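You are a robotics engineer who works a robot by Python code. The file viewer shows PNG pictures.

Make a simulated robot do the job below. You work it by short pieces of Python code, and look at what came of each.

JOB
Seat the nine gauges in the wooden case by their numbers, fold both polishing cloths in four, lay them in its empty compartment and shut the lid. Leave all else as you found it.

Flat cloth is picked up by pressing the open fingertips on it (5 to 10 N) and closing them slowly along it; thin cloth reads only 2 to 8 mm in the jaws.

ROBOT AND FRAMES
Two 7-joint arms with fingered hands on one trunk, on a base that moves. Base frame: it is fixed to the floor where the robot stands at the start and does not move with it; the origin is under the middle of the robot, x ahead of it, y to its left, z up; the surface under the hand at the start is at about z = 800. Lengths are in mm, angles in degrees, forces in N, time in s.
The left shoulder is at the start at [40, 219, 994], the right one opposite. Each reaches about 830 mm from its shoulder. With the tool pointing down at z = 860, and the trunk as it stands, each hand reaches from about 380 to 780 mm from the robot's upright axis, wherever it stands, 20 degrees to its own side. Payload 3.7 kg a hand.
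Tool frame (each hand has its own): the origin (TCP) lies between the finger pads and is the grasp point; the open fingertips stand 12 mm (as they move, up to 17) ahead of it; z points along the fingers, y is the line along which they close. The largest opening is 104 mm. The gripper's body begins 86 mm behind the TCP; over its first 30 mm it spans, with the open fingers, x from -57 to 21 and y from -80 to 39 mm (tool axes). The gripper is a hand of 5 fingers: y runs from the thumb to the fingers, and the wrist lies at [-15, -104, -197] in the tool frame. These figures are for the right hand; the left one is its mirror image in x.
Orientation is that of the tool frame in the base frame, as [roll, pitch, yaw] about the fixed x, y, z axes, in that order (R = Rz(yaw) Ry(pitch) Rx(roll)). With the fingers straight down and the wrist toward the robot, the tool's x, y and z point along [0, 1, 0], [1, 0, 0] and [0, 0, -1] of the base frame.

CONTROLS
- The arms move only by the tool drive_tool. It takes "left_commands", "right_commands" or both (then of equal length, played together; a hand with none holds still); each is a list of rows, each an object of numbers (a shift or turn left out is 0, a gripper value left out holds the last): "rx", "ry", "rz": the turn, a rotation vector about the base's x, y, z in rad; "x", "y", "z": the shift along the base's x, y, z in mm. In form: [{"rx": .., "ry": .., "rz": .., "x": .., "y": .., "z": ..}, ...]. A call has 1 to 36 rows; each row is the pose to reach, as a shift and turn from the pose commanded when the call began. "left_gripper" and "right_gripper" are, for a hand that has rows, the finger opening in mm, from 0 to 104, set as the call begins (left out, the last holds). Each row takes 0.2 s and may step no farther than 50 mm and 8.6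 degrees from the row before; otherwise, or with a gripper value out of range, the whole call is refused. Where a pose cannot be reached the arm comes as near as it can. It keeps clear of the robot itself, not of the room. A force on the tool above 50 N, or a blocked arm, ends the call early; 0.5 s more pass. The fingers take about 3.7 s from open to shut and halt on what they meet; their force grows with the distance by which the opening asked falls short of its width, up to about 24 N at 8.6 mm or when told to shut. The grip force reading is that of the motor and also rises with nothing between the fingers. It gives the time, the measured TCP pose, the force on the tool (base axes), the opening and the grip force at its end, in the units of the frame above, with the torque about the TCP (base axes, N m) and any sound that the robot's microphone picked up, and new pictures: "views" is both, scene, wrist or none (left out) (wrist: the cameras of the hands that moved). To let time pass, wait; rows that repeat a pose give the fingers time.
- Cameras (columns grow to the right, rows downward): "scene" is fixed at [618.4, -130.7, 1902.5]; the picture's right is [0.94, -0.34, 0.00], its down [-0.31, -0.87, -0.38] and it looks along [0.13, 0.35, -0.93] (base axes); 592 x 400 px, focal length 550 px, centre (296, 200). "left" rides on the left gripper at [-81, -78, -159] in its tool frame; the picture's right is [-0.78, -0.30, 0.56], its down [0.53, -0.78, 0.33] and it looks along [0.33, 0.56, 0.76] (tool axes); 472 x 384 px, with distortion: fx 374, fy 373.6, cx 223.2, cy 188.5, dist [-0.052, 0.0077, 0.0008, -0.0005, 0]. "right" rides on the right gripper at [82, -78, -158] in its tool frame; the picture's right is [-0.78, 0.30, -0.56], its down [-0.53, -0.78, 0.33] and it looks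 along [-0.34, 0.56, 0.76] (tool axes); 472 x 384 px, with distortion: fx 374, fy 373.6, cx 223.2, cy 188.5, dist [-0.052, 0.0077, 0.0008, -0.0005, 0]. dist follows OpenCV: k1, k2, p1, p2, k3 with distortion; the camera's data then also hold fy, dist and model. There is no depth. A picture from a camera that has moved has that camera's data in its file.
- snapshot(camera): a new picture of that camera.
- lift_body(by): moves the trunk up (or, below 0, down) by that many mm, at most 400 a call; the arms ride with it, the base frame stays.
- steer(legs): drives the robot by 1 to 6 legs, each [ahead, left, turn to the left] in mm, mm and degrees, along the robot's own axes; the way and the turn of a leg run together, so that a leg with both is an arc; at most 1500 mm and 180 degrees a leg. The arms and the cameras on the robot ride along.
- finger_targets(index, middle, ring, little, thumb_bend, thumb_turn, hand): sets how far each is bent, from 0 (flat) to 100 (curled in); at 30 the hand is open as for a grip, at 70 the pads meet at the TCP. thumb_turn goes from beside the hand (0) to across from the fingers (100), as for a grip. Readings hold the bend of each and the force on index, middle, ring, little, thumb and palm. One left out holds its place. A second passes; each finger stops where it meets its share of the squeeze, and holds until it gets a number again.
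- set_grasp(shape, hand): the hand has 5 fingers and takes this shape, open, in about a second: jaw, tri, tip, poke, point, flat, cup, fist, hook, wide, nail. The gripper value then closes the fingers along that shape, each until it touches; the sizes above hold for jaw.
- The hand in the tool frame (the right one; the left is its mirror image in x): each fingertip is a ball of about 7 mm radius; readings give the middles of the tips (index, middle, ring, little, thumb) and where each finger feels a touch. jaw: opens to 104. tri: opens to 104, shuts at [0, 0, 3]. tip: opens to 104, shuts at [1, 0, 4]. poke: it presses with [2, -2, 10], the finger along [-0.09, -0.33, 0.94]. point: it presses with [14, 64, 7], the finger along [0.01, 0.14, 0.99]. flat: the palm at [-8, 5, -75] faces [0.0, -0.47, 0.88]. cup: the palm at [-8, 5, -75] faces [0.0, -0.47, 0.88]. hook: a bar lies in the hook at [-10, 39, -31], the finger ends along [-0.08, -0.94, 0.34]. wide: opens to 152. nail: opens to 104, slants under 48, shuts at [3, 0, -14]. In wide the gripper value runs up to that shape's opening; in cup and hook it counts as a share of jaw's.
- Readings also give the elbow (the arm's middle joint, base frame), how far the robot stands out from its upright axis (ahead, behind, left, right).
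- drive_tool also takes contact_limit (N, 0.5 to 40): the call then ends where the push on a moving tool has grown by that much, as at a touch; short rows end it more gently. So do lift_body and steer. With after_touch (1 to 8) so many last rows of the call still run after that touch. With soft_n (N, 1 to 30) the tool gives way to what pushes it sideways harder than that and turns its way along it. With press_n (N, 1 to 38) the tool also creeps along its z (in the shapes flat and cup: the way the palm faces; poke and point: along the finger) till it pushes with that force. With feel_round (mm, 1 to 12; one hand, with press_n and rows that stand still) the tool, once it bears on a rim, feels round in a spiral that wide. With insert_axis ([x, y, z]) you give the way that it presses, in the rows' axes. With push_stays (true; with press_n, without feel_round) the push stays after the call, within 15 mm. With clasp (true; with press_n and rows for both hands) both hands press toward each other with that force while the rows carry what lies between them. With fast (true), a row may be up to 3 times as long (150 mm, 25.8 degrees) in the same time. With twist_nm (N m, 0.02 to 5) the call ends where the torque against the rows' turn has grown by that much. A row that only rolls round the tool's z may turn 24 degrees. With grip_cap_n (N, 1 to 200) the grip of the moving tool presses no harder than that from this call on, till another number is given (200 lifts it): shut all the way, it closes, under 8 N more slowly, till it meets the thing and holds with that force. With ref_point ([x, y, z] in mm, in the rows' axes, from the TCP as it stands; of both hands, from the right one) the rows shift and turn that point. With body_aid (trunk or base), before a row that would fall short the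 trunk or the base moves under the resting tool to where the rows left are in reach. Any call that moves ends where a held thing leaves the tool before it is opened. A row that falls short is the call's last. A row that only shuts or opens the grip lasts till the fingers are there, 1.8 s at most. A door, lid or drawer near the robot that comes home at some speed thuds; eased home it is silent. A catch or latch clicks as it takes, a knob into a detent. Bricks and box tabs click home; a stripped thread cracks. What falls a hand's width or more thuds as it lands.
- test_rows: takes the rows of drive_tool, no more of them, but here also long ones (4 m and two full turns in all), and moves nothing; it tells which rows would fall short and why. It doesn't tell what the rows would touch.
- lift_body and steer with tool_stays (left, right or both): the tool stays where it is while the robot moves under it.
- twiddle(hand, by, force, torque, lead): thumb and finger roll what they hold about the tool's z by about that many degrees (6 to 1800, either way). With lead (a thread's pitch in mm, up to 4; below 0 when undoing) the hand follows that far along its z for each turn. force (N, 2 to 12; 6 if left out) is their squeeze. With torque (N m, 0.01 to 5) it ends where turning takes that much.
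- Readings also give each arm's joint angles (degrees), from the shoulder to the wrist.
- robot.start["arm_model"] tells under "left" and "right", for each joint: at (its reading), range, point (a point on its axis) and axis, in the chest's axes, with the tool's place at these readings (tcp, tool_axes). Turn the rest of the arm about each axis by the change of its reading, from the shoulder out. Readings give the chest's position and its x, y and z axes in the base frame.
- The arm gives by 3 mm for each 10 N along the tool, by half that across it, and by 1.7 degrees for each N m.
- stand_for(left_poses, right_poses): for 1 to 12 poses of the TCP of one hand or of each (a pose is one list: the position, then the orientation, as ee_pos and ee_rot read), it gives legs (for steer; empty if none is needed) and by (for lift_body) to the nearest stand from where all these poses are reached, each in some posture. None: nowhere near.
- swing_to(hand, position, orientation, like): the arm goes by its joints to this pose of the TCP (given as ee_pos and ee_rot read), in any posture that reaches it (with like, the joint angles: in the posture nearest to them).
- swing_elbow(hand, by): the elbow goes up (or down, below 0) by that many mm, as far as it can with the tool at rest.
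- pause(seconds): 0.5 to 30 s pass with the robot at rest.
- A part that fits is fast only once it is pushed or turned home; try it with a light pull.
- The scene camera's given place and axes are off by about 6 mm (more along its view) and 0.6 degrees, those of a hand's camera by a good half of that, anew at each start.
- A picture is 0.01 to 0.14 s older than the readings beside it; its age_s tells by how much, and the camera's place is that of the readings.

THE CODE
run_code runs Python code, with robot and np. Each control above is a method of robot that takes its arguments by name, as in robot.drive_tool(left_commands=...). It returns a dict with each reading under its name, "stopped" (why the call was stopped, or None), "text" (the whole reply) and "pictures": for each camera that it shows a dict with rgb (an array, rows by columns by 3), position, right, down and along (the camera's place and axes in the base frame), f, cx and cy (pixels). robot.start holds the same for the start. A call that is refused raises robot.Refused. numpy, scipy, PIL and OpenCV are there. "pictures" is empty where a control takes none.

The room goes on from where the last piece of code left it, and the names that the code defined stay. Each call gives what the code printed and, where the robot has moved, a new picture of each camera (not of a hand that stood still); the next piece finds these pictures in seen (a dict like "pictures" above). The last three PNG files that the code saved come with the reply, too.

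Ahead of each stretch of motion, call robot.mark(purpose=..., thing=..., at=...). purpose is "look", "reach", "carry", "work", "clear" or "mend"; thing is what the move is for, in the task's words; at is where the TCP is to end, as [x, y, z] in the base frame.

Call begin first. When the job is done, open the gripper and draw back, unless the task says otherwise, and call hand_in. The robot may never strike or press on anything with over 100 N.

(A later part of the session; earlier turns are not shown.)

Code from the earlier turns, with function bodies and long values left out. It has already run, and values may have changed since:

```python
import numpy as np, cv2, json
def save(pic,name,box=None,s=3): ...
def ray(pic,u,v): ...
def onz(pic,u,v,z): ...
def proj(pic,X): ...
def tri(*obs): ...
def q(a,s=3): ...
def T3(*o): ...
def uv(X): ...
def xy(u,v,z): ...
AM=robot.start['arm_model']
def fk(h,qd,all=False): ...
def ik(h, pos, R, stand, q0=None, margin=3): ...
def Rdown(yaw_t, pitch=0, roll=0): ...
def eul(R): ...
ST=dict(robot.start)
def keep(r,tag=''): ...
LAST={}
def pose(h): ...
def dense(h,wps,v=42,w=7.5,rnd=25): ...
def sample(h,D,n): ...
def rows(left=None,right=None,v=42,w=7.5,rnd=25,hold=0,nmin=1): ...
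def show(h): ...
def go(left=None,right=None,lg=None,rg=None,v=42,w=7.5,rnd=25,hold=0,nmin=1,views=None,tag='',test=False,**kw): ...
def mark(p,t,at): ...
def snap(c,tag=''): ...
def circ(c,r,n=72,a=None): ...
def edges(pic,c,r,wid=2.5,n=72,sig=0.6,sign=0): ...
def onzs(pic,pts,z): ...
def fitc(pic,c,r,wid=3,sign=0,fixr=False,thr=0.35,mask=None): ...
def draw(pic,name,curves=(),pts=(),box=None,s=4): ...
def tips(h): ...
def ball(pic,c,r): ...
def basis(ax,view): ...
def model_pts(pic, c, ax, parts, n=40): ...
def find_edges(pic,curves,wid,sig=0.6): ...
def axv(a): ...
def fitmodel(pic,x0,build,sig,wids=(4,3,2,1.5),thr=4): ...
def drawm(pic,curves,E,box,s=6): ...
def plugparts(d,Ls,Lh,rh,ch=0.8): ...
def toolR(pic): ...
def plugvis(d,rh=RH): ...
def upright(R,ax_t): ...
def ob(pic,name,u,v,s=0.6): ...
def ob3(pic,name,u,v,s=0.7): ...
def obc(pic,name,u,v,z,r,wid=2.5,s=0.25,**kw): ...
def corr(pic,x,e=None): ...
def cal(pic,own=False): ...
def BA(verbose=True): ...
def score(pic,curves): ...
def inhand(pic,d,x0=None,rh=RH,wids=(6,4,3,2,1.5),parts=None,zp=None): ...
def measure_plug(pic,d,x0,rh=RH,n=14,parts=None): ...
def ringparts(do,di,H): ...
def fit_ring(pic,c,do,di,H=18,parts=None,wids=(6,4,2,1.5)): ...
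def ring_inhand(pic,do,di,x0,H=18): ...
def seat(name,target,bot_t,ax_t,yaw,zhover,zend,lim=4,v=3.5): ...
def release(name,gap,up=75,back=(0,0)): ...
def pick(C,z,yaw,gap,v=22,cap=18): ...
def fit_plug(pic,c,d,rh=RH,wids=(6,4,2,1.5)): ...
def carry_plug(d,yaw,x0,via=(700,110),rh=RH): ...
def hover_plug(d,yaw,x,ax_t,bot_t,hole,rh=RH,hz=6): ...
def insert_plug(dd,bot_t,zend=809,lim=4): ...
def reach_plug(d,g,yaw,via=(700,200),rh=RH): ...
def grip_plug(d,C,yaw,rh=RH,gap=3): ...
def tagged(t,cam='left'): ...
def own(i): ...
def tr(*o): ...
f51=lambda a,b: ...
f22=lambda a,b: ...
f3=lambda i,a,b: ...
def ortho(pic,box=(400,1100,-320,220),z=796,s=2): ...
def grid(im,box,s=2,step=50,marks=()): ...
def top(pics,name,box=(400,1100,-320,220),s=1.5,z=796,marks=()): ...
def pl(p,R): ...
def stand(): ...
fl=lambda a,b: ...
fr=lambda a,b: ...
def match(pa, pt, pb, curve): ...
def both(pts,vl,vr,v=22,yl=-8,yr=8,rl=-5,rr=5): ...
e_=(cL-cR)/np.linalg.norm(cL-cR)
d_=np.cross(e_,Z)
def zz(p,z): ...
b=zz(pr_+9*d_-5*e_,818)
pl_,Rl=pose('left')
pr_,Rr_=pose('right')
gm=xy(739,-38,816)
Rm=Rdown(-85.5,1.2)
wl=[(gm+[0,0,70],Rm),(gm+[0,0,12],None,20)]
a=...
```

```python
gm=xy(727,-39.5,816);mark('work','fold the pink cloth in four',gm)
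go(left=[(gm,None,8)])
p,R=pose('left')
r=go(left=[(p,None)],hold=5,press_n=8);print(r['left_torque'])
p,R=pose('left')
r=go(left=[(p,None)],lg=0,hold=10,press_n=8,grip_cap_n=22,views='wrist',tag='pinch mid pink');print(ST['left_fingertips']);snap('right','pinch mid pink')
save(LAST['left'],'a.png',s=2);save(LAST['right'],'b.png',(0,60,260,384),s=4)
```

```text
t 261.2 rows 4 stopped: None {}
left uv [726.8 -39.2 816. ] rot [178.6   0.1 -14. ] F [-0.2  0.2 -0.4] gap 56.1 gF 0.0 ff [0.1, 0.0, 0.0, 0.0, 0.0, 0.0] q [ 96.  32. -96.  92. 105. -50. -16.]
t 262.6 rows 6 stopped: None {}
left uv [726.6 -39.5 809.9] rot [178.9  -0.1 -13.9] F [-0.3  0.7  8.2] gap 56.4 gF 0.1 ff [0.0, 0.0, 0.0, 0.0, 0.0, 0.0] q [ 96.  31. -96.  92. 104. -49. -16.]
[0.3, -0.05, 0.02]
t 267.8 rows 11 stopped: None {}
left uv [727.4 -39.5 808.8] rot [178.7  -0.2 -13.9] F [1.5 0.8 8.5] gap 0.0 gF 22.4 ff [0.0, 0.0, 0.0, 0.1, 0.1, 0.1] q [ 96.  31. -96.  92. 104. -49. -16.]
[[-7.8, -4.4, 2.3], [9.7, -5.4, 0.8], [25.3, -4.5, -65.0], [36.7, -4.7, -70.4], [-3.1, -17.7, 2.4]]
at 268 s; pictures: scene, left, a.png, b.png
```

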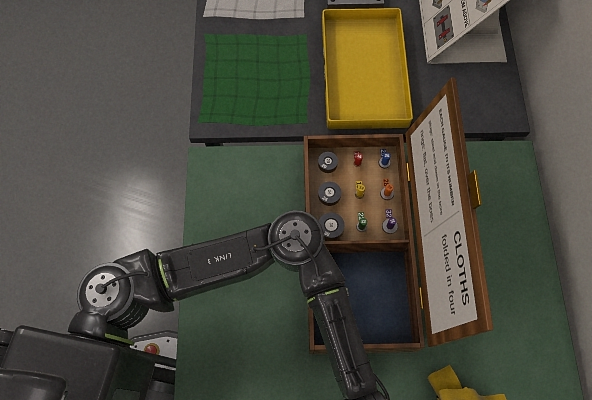

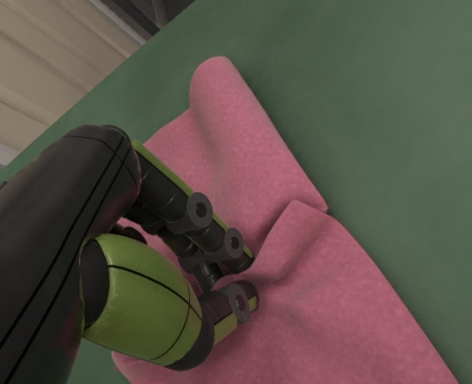

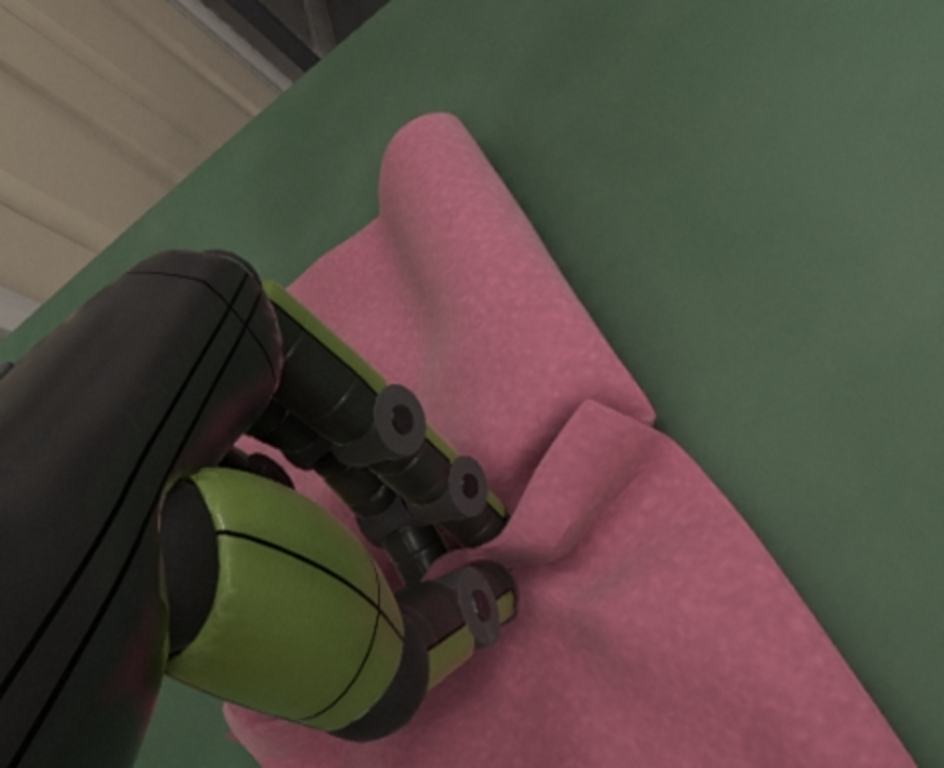

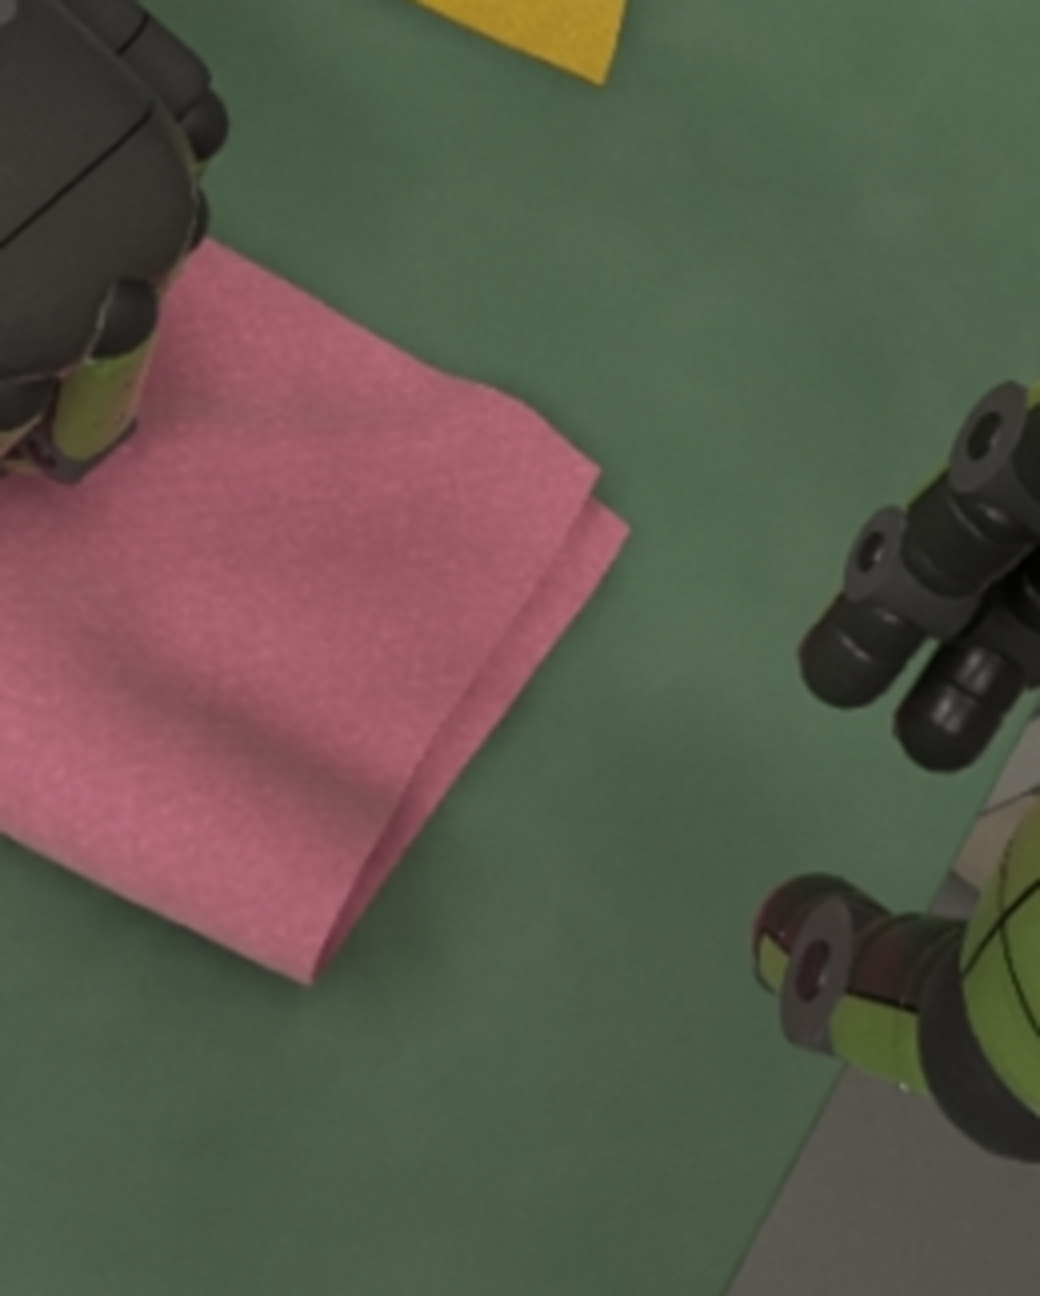

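```python
p,R=pose('left')
r=go(left=[(p+[0,0,75],None,13)],hold=1,views='wrist',tag='lift mid pink');print(ST['left_fingertips']);snap('right','lift mid pink')
save(LAST['left'],'a.png',s=2);save(LAST['right'],'b.png',(0,60,260,384),s=4)
```

```text
t 269.6 rows 8 stopped: None {}
left uv [726.4 -39.3 879.6] rot [178.7   0.  -13.9] F [-0.3  0.3 -0.2] gap 0.0 gF 22.1 ff [0.0, 0.0, 0.1, 0.0, 0.1, 0.0] q [102.  31. -92.  91. 110. -56. -15.]
[[-7.8, -4.4, 2.3], [9.7, -5.4, 0.8], [25.3, -4.5, -65.0], [36.7, -4.7, -70.4], [-2.8, -16.4, 2.2]]
at 270 s; pictures: scene, left, a.png, b.png
```

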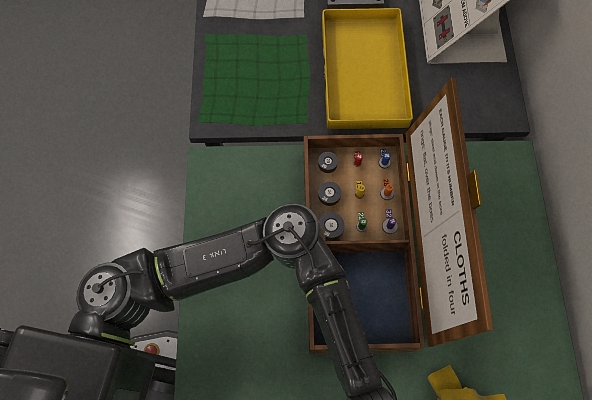

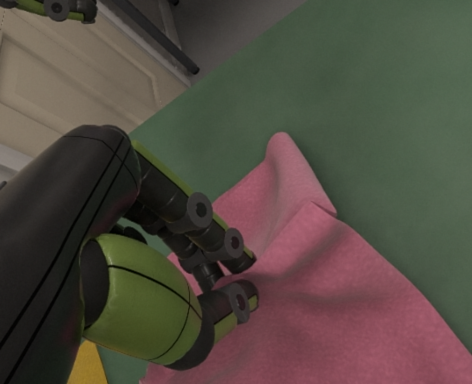

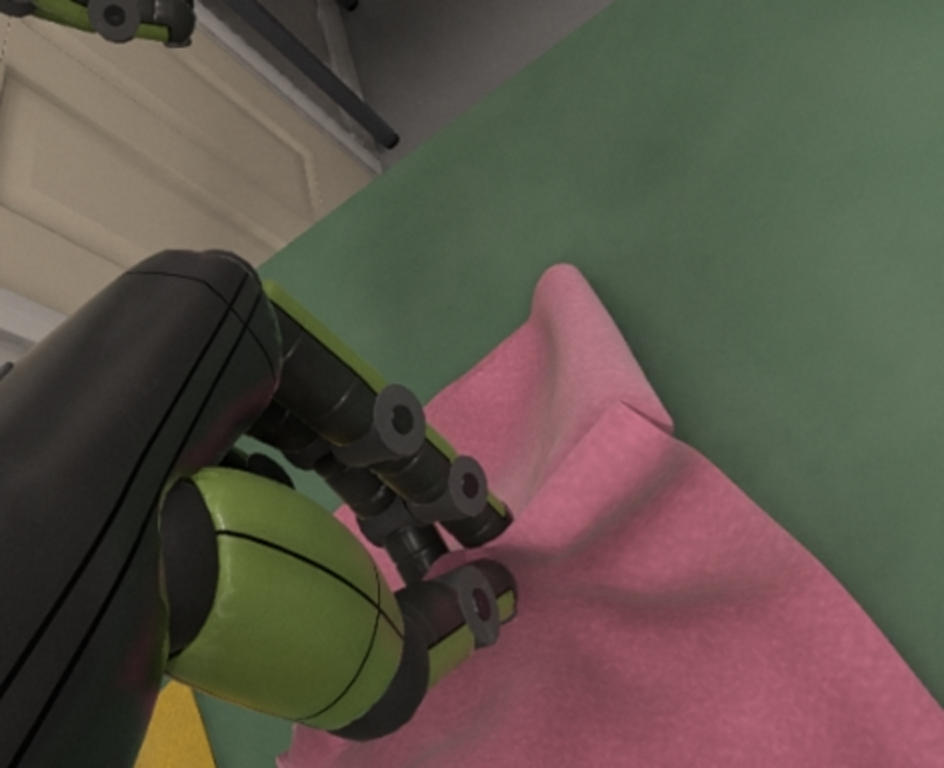

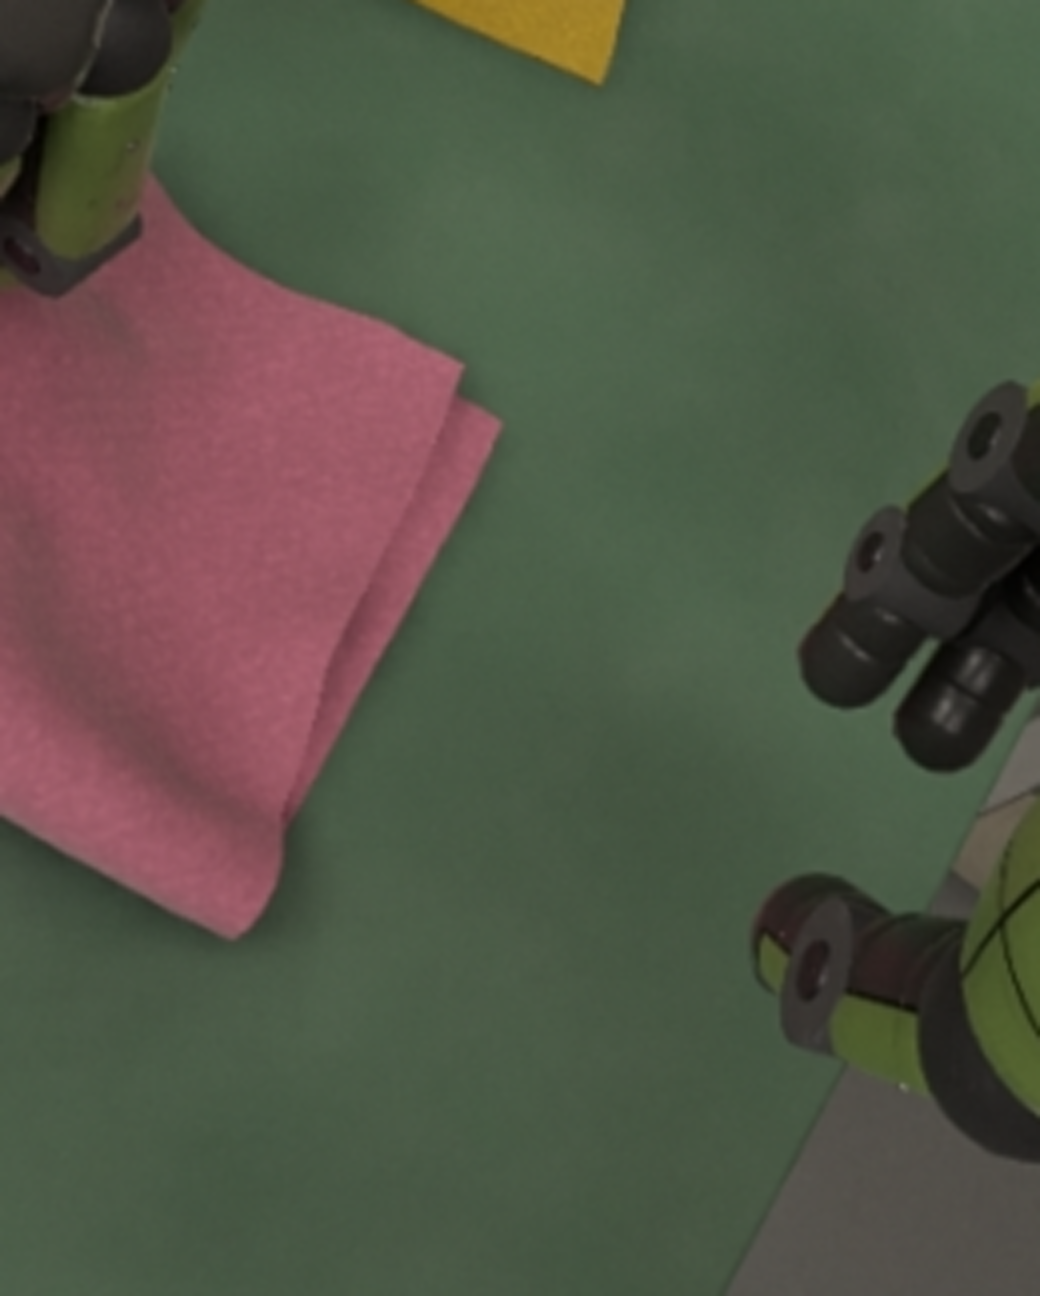

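```python
p,R=pose('left')
r=go(left=[(p+[0,0,110],None,16)],hold=3,views='both',tag='hang4 pink');print(ST['left_fingertips']);snap('right','hang4 pink')
save(LAST['left'],'a.png',s=3);save(LAST['right'],'b.png',(0,0,260,384),s=3)
```

```text
t 272.1 rows 11 stopped: None {}
left uv [726.4 -39.8 988.8] rot [178.7   0.  -13.8] F [-0.2  0.  -0.1] gap 0.0 gF 22.2 ff [0.0, 0.0, 0.0, 0.0, 0.0, 0.0] q [111.  27. -86.  82. 117. -68. -16.]
[[-7.8, -4.4, 2.3], [9.7, -5.4, 0.8], [25.3, -4.5, -65.0], [36.7, -4.7, -70.4], [-2.8, -16.4, 2.2]]
at 273 s; pictures: scene, left, a.png, b.png
```

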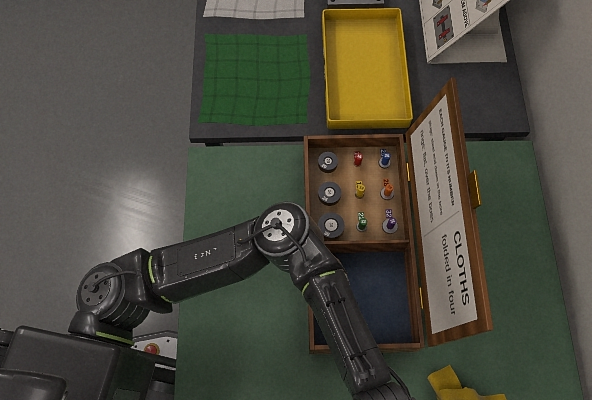

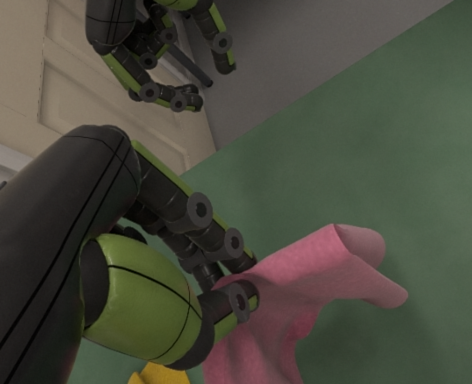

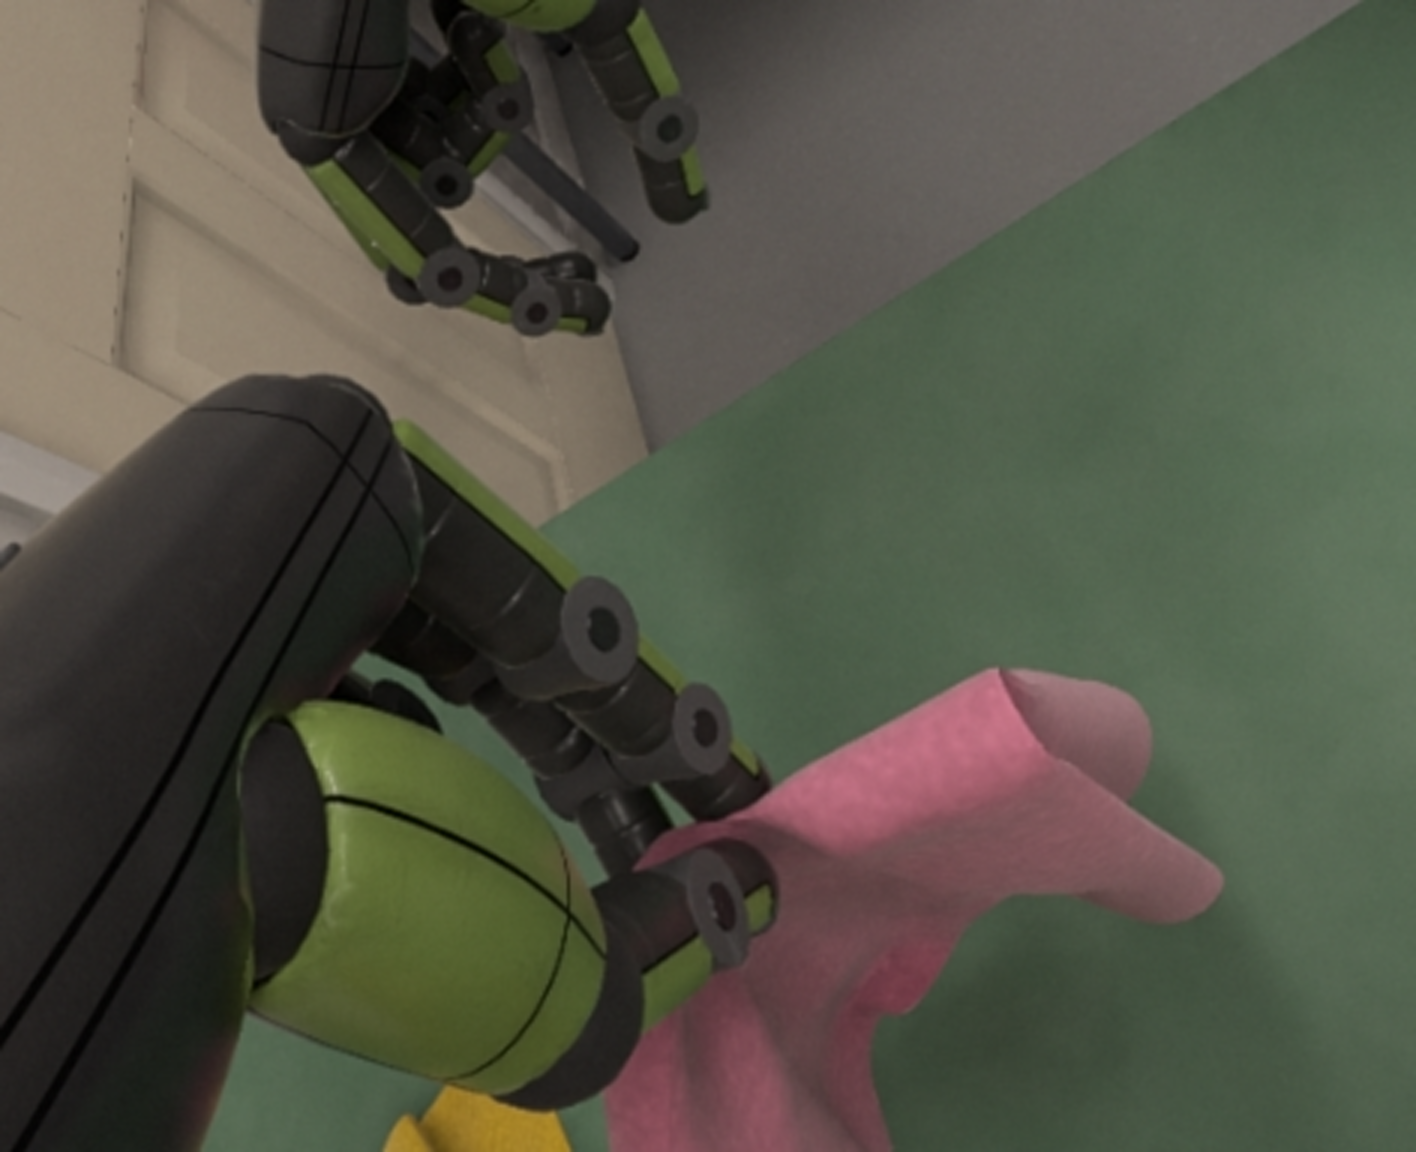

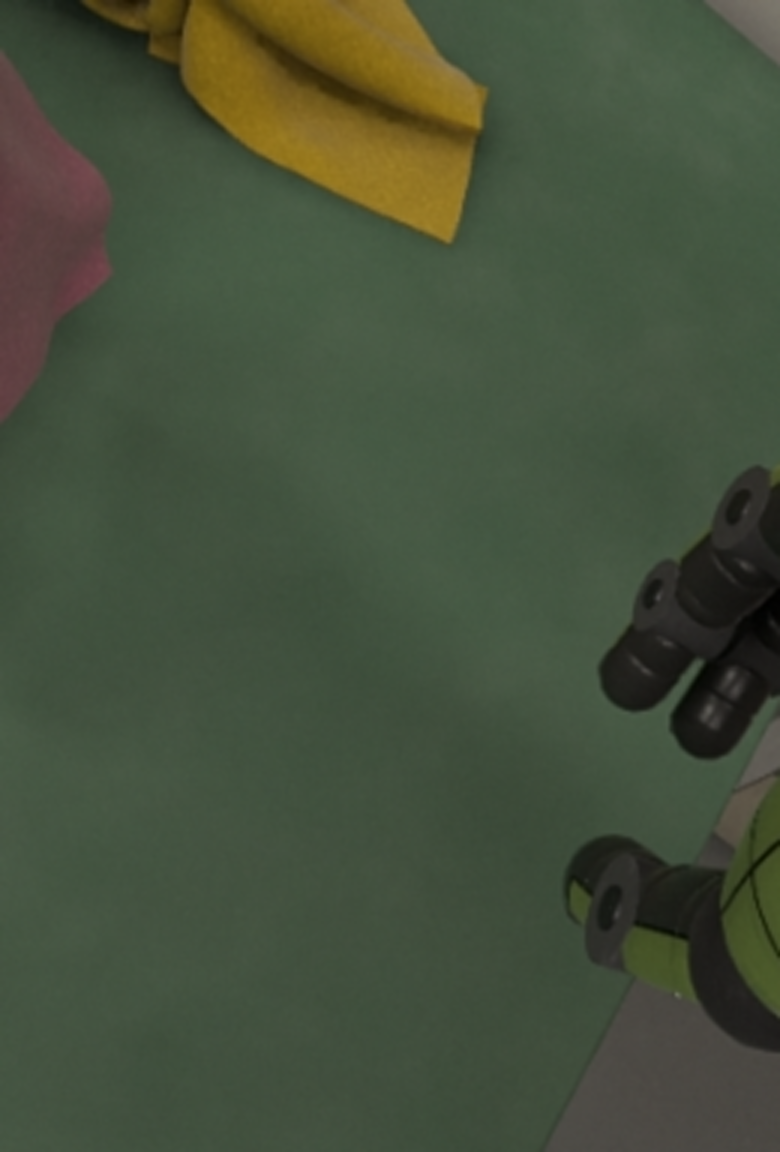

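```python
def vcam(h,pos,R):
    ref=cal(LAST[h]);p0,R0=LAST[h]['ee'][0],toolR(LAST[h]);M=R@R0.T;c=dict(ref);c['position']=pos+M@(ref['position']-p0)
    for k in('right','down','along'):c[k]=M@ref[k]
    return c
pl_,Rl=pose('left')
box=np.array([pl_+Rl@np.array(a) for a in [(-60,0,0),(90,0,0),(-60,0,150),(90,0,150)]])
for pos,o in [((700,-200,930),(15,0,55)),((720,-210,920),(25,0,55)),((740,-220,930),(30,0,50)),((700,-220,940),(20,0,45))]:
    print(pos,o,proj(vcam('right',xy(*pos),Rdown(*o)),box).round(0).tolist(),ik('right',xy(*pos),Rdown(*o),stand(),ST['right_joint angles'])[:2])
```

```text
(700, -200, 930) (15, 0, 55) [[-33.0, 170.0], [111.0, 33.0], [102.0, 282.0], [186.0, 161.0]] (array([  82.7,   55.3,  -72.7,   85.2,  -46.4,   59.1, -169. ]), np.float64(0.0015014724598302908))
(720, -210, 920) (25, 0, 55) [[-43.0, 143.0], [120.0, 15.0], [91.0, 262.0], [193.0, 150.0]] (array([  60. ,   23.5,  -10.2,   67.4,  -89.8,  102. , -169. ]), np.float64(1.0843064358792625))
(740, -220, 930) (30, 0, 50) [[-57.0, 134.0], [119.0, 15.0], [69.0, 253.0], [183.0, 151.0]] (array([  65.2,   24.1,  -15. ,   65.8,  -90. ,  103. , -169. ]), np.float64(23.475857241815326))
(700, -220, 940) (20, 0, 45) [[-41.0, 123.0], [119.0, 5.0], [73.0, 246.0], [170.0, 140.0]] (array([  78.3,   50.2,  -57.2,   80.5,  -60.7,   73.9, -169. ]), np.float64(0.00416108563227012))
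at 273 s; pictures: none, as the robot has not moved
```

```python
for c in ['scene','left','right']:
    snap(c,'now0')
show('left'); show('right')
save(LAST['scene'],'s.png',None,2); save(LAST['left'],'l.png',None,2); save(LAST['right'],'r.png',None,2)
```

```text
left uv [726.4 -39.8 988.8] rot [178.7   0.  -13.8] F [-0.2  0.  -0.1] gap 0.0 gF 22.2 ff [0.0, 0.0, 0.0, 0.0, 0.0, 0.0] q [111.  27. -86.  82. 117. -68. -16.]
right uv [ 719.6 -215.6  959.2] rot [-179.9   -7.8   81.5] F [-0.3  0.   0.1] gap 23.1 gF 0.0 ff [0.0, 0.0, 0.0, 0.1, 0.0, 0.0] q [ 114.   48.  -94.   95.  -83.   66. -151.]
at 273 s; pictures: s.png, l.png, r.png
```

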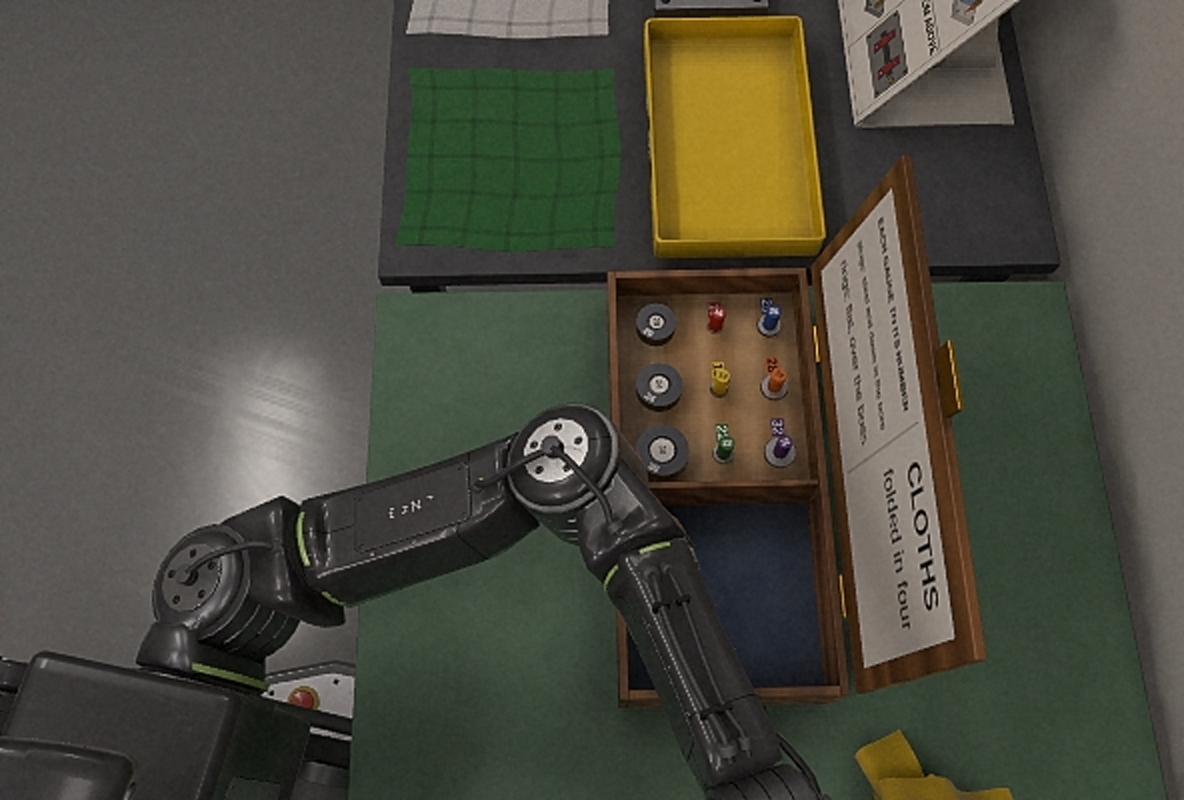

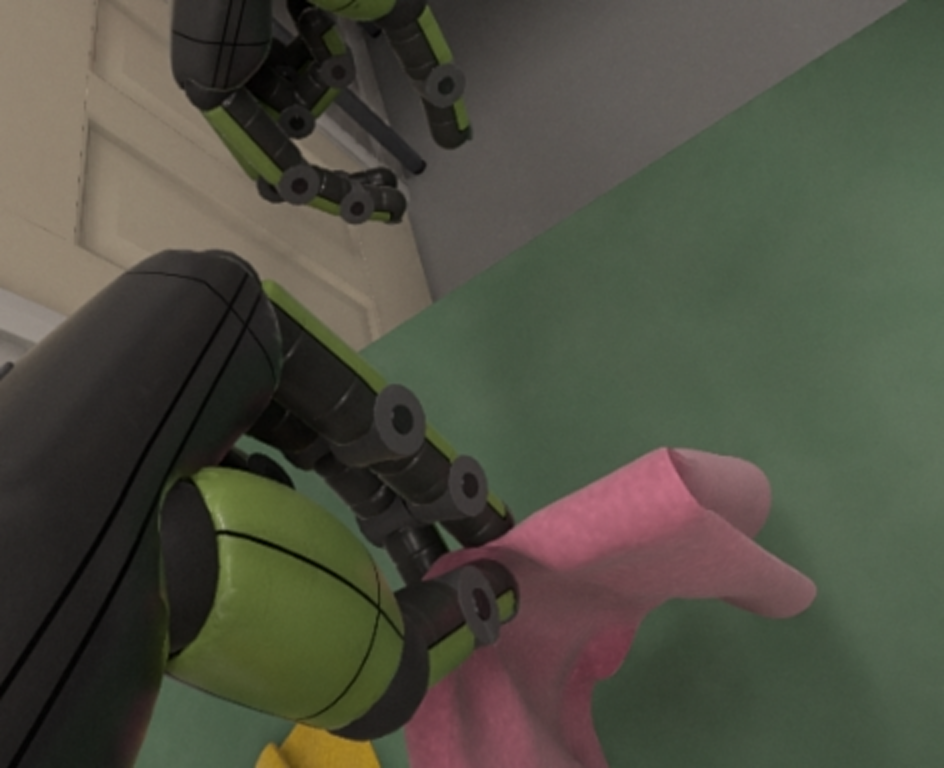

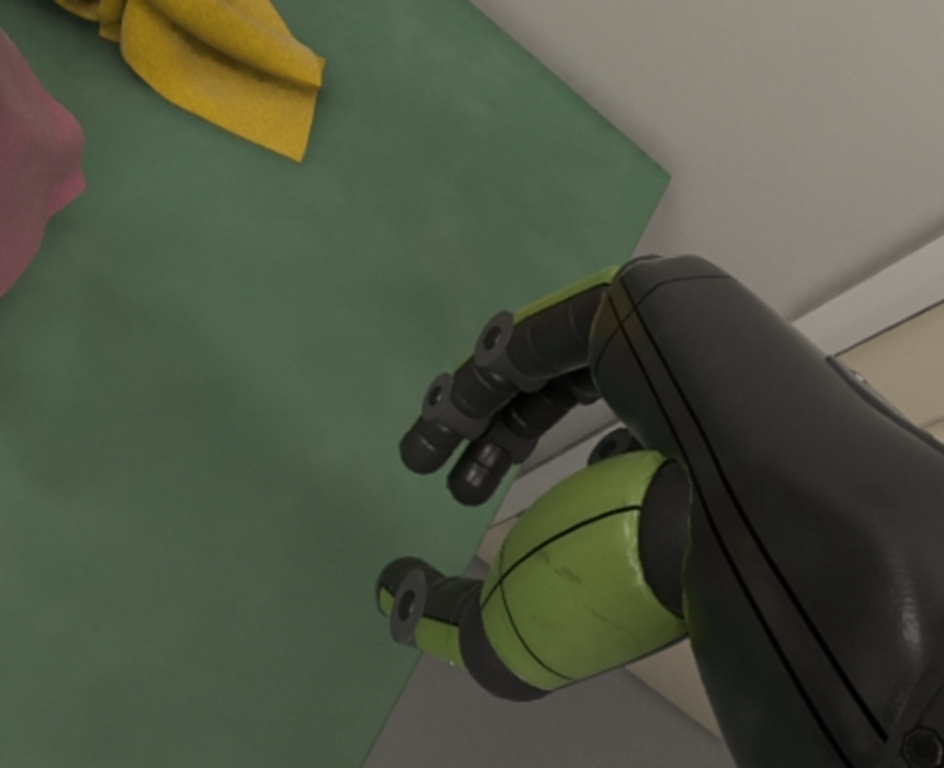

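```python
wp=[(xy(665,90,1005),Rdown(-45)),(xy(636,215,1005),Rdown(-8)),(xy(638,273,985),Rdown(0))]
go(left=wp,test=True)
wp2=wp+[(xy(720,273,920),Rdown(0)),(xy(785,273,880),Rdown(0)),(xy(812,273,850),Rdown(0))]
go(left=wp2,test=True)
for P in [(638,273,985),(785,273,880),(812,273,850)]:
    c=vcam('left',xy(*P),Rdown(0))
    print(P,[np.round(proj(c,xy(*p))) for p in [(662,213,875),(662,361,875),(662,213,812),(662,361,812),(720,213,812),(720,361,812),(854,213,812)]])
```

```text
every row is in reach
left fingertips at the last pose, as now bent (base frame): [[686.0, 50.0, 983.0], [689.0, 68.0, 984.0], [696.0, 82.0, 1050.0], [699.0, 93.0, 1055.0], [675.0, 59.0, 983.0]]
every row is in reach
left fingertips at the last pose, as now bent (base frame): [[851.0, -5.0, 848.0], [854.0, 13.0, 849.0], [861.0, 26.0, 915.0], [864.0, 38.0, 920.0], [840.0, 4.0, 848.0]]
(638, 273, 985) [array([[363., 222.]]), array([[206., 311.]]), array([[383., 242.]]), array([[244., 316.]]), array([[350., 188.]]), array([[226., 263.]]), array([[292.,  96.]])]
(785, 273, 880) [array([[512., 540.]]), array([[155., 611.]]), array([[504., 479.]]), array([[233., 552.]]), array([[428., 347.]]), array([[205., 438.]]), array([[314., 153.]])]
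(812, 273, 850) [array([[626., 794.]]), array([[110., 768.]]), array([[562., 600.]]), array([[217., 650.]]), array([[457., 413.]]), array([[186., 503.]]), array([[315., 166.]])]
at 273 s; pictures: scene
```

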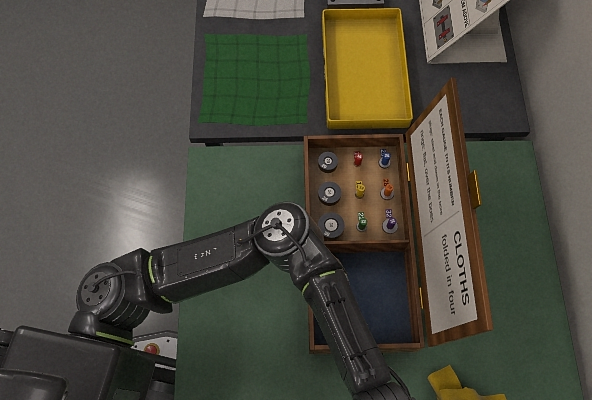

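```python
mark('carry','pink polishing cloth',xy(812,273,835))
r=go(left=wp,v=30,w=6,views='both',tag='pk_front')
save(LAST['scene'],'s.png',(200,130,520,400),3); save(LAST['left'],'l.png',None,2)
```

```text
t 277.7 rows 16 stopped: None {}
left uv [638.5 273.4 985.8] rot [-179.7   -0.1   71.3] F [-0.1  0.2 -0.5] gap 0.0 gF 21.1 ff [0.0, 0.0, 0.0, 0.0, 0.1, 0.1] q [ 143.   76. -101.  132.   93.  -98.   66.]
at 278 s; pictures: scene, left, s.png, l.png
```

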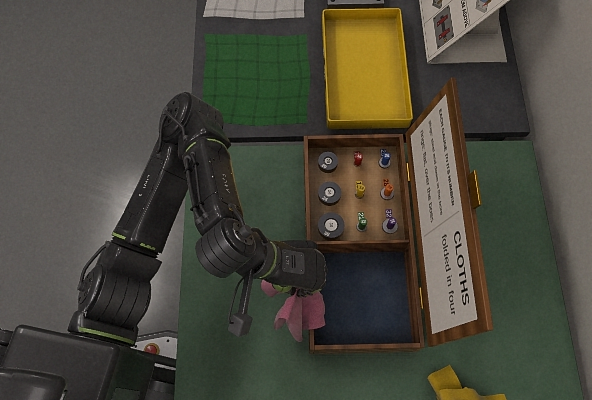

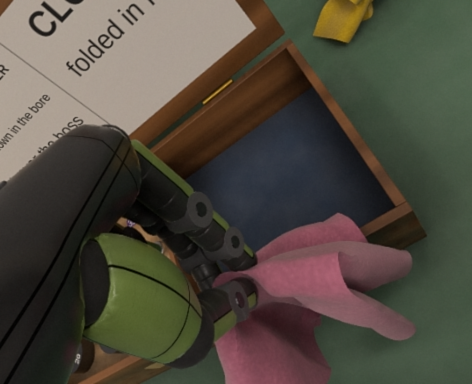

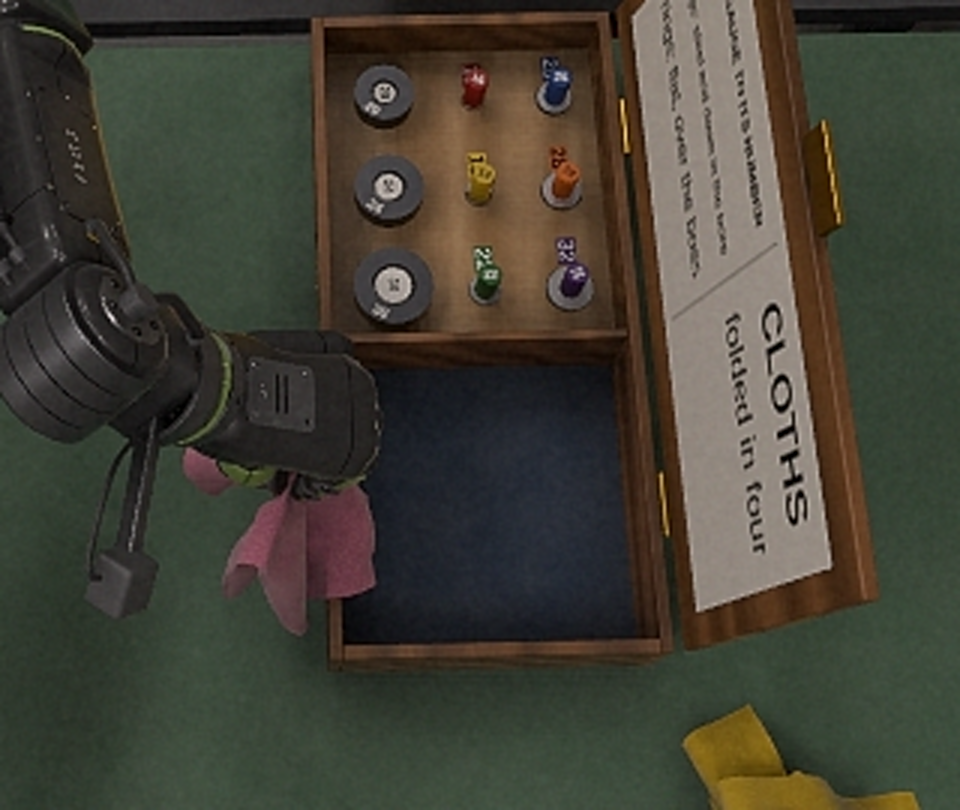

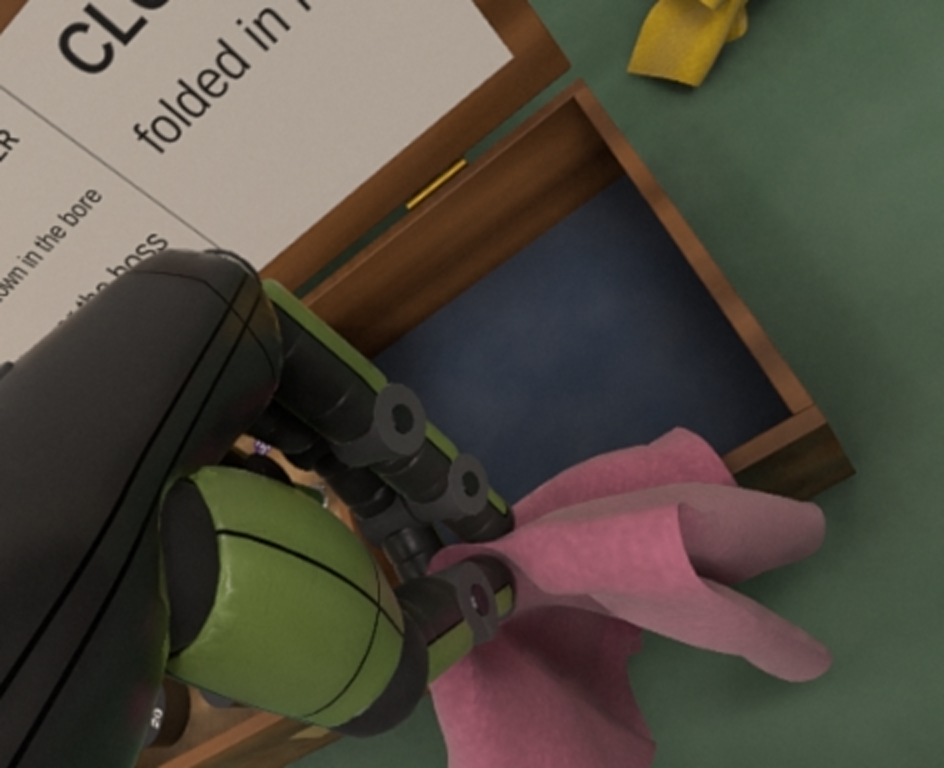

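```python
S=LAST['scene'];L=LAST['left']
save(S,'s.png',(245,255,345,355),10)
save(L,'l.png',(190,180,450,384),4.5)
snap('right');save(LAST['right'],'r.png',None,2)
```

```text
at 278 s; pictures: s.png, l.png, r.png
```

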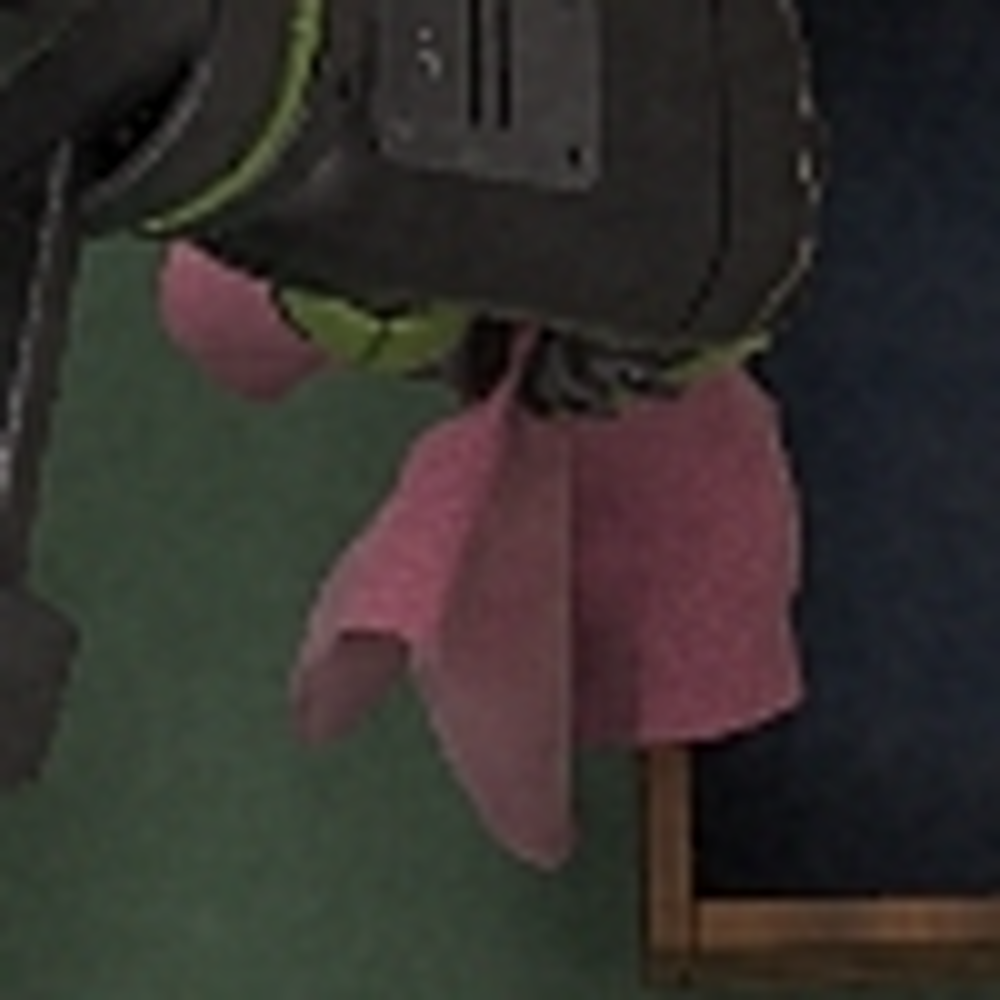

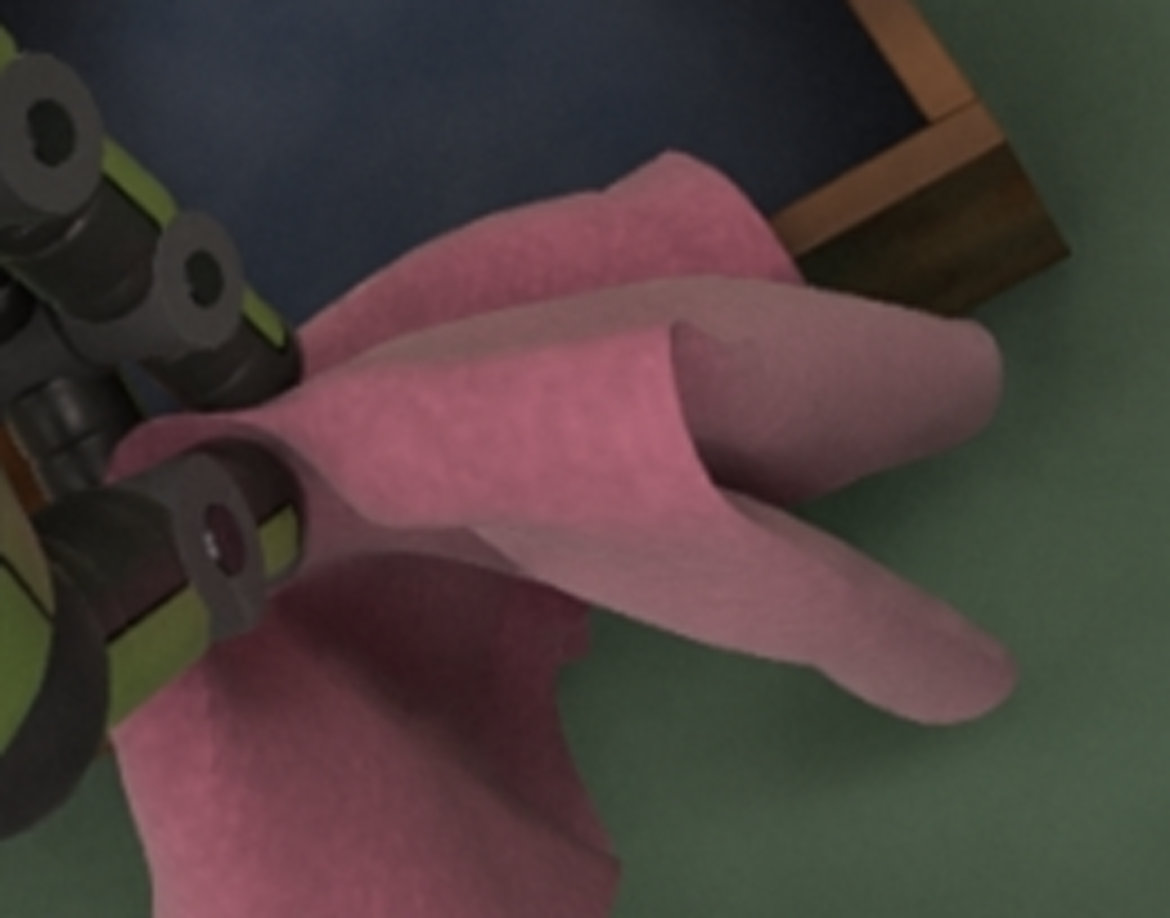

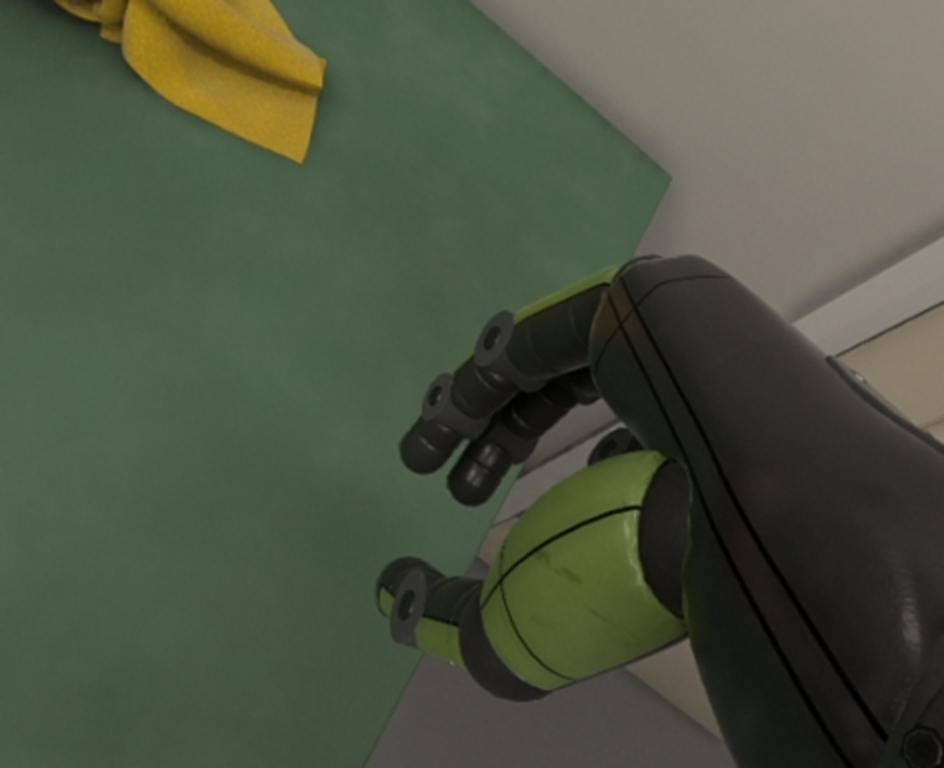

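```python
Sc=cal(S);Lc=cal(L)
def ps(a,b): return (Sc,245+q(a,10),255+q(b,10))
def pl(a,b): return (Lc,190+q(a,4.5),180+q(b,4.5))
for n,a,b in [('flap corner',(802,700),(670,152)),('flap notch',(790,600),(605,190)),('ridge end f',(435,645),(675,322)),('ridge end t',(345,635),(722,490)),('tube f',(550,868),(995,335)),('tube t',(315,745),(1010,680)),('thumb flare',(260,398),(618,868))]:
    X,e=tri(ps(*a),pl(*b));print(n,uv(X),e)
for P in [(620,273,985),(600,273,985),(590,273,960),(600,273,1020)]:
    for R in [Rdown(0),Rdown(0,-10),Rdown(-15,0),Rdown(0,0,15)]:
        x,e1,e2=ik('left',xy(*P),R,stand(),ST['left_joint angles']);print(P,x.round(0),round(e1,1),round(e2,1))
print(AM['left']['range'])
```

```text
flap corner [683.  226.9 861.2] [0.8, 0.8]
flap notch [681.4 242.1 865.3] [3.5, 3.5]
ridge end f [616.1 218.2 984.2] [1.1, 1.1]
ridge end t [601.1 221.5 981.5] [0.3, 0.3]
tube f [634.5 199.  843.9] [1.3, 1.3]
tube t [589.7 227.3 816.7] [0.7, 0.7]
thumb flare [582.9 284.  873.6] [0.9, 0.9]
(620, 273, 985) [ 145.   77. -100.  135.   95.  -99.   68.] 0.0 0.0
(620, 273, 985) [ 143.   73. -101.  128.  101. -101.   65.] 0.0 0.0
(620, 273, 985) [144.  82. -99. 134.  98. -93.  50.] 0.0 0.0
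(620, 273, 985) [ 144.   66. -102.  136.   92. -106.   70.] 0.0 0.0
(600, 273, 985) [ 146.   78.  -98.  138.   98. -101.   71.] 0.0 0.0
(600, 273, 985) [ 144.   75. -100.  131.  104. -103.   68.] 0.0 0.0
(600, 273, 985) [146.  83. -98. 137. 100. -95.  52.] 0.0 0.0
(600, 273, 985) [ 146.   66. -101.  139.   96. -108.   72.] 0.0 0.0
(590, 273, 960) [ 163.   79. -119.  141.   97.  -96.   71.] 8.1 1.1
(590, 273, 960) [ 143.   77. -101.  136.  102. -101.   70.] 0.0 0.0
(590, 273, 960) [ 151.   86. -105.  141.   99.  -93.   53.] 1.9 0.3
(590, 273, 960) [ 159.   65. -119.  141.   96. -100.   74.] 9.0 1.2
(600, 273, 1020) [ 149.   74.  -96.  133.  101. -104.   69.] 0.0 0.0
(600, 273, 1020) [ 147.   71.  -98.  125.  107. -106.   66.] 0.0 0.0
(600, 273, 1020) [148.  79. -95. 131. 104. -98.  52.] 0.0 0.0
(600, 273, 1020) [ 149.   64.  -99.  133.   99. -110.   69.] 0.0 0.0
[[-66.0, 170.0], [-23.0, 147.0], [-147.0, 147.0], [2.0, 144.0], [-164.0, 164.0], [-115.0, 115.0], [-172.0, 172.0]]
at 278 s; pictures: none, as the robot has not moved
```

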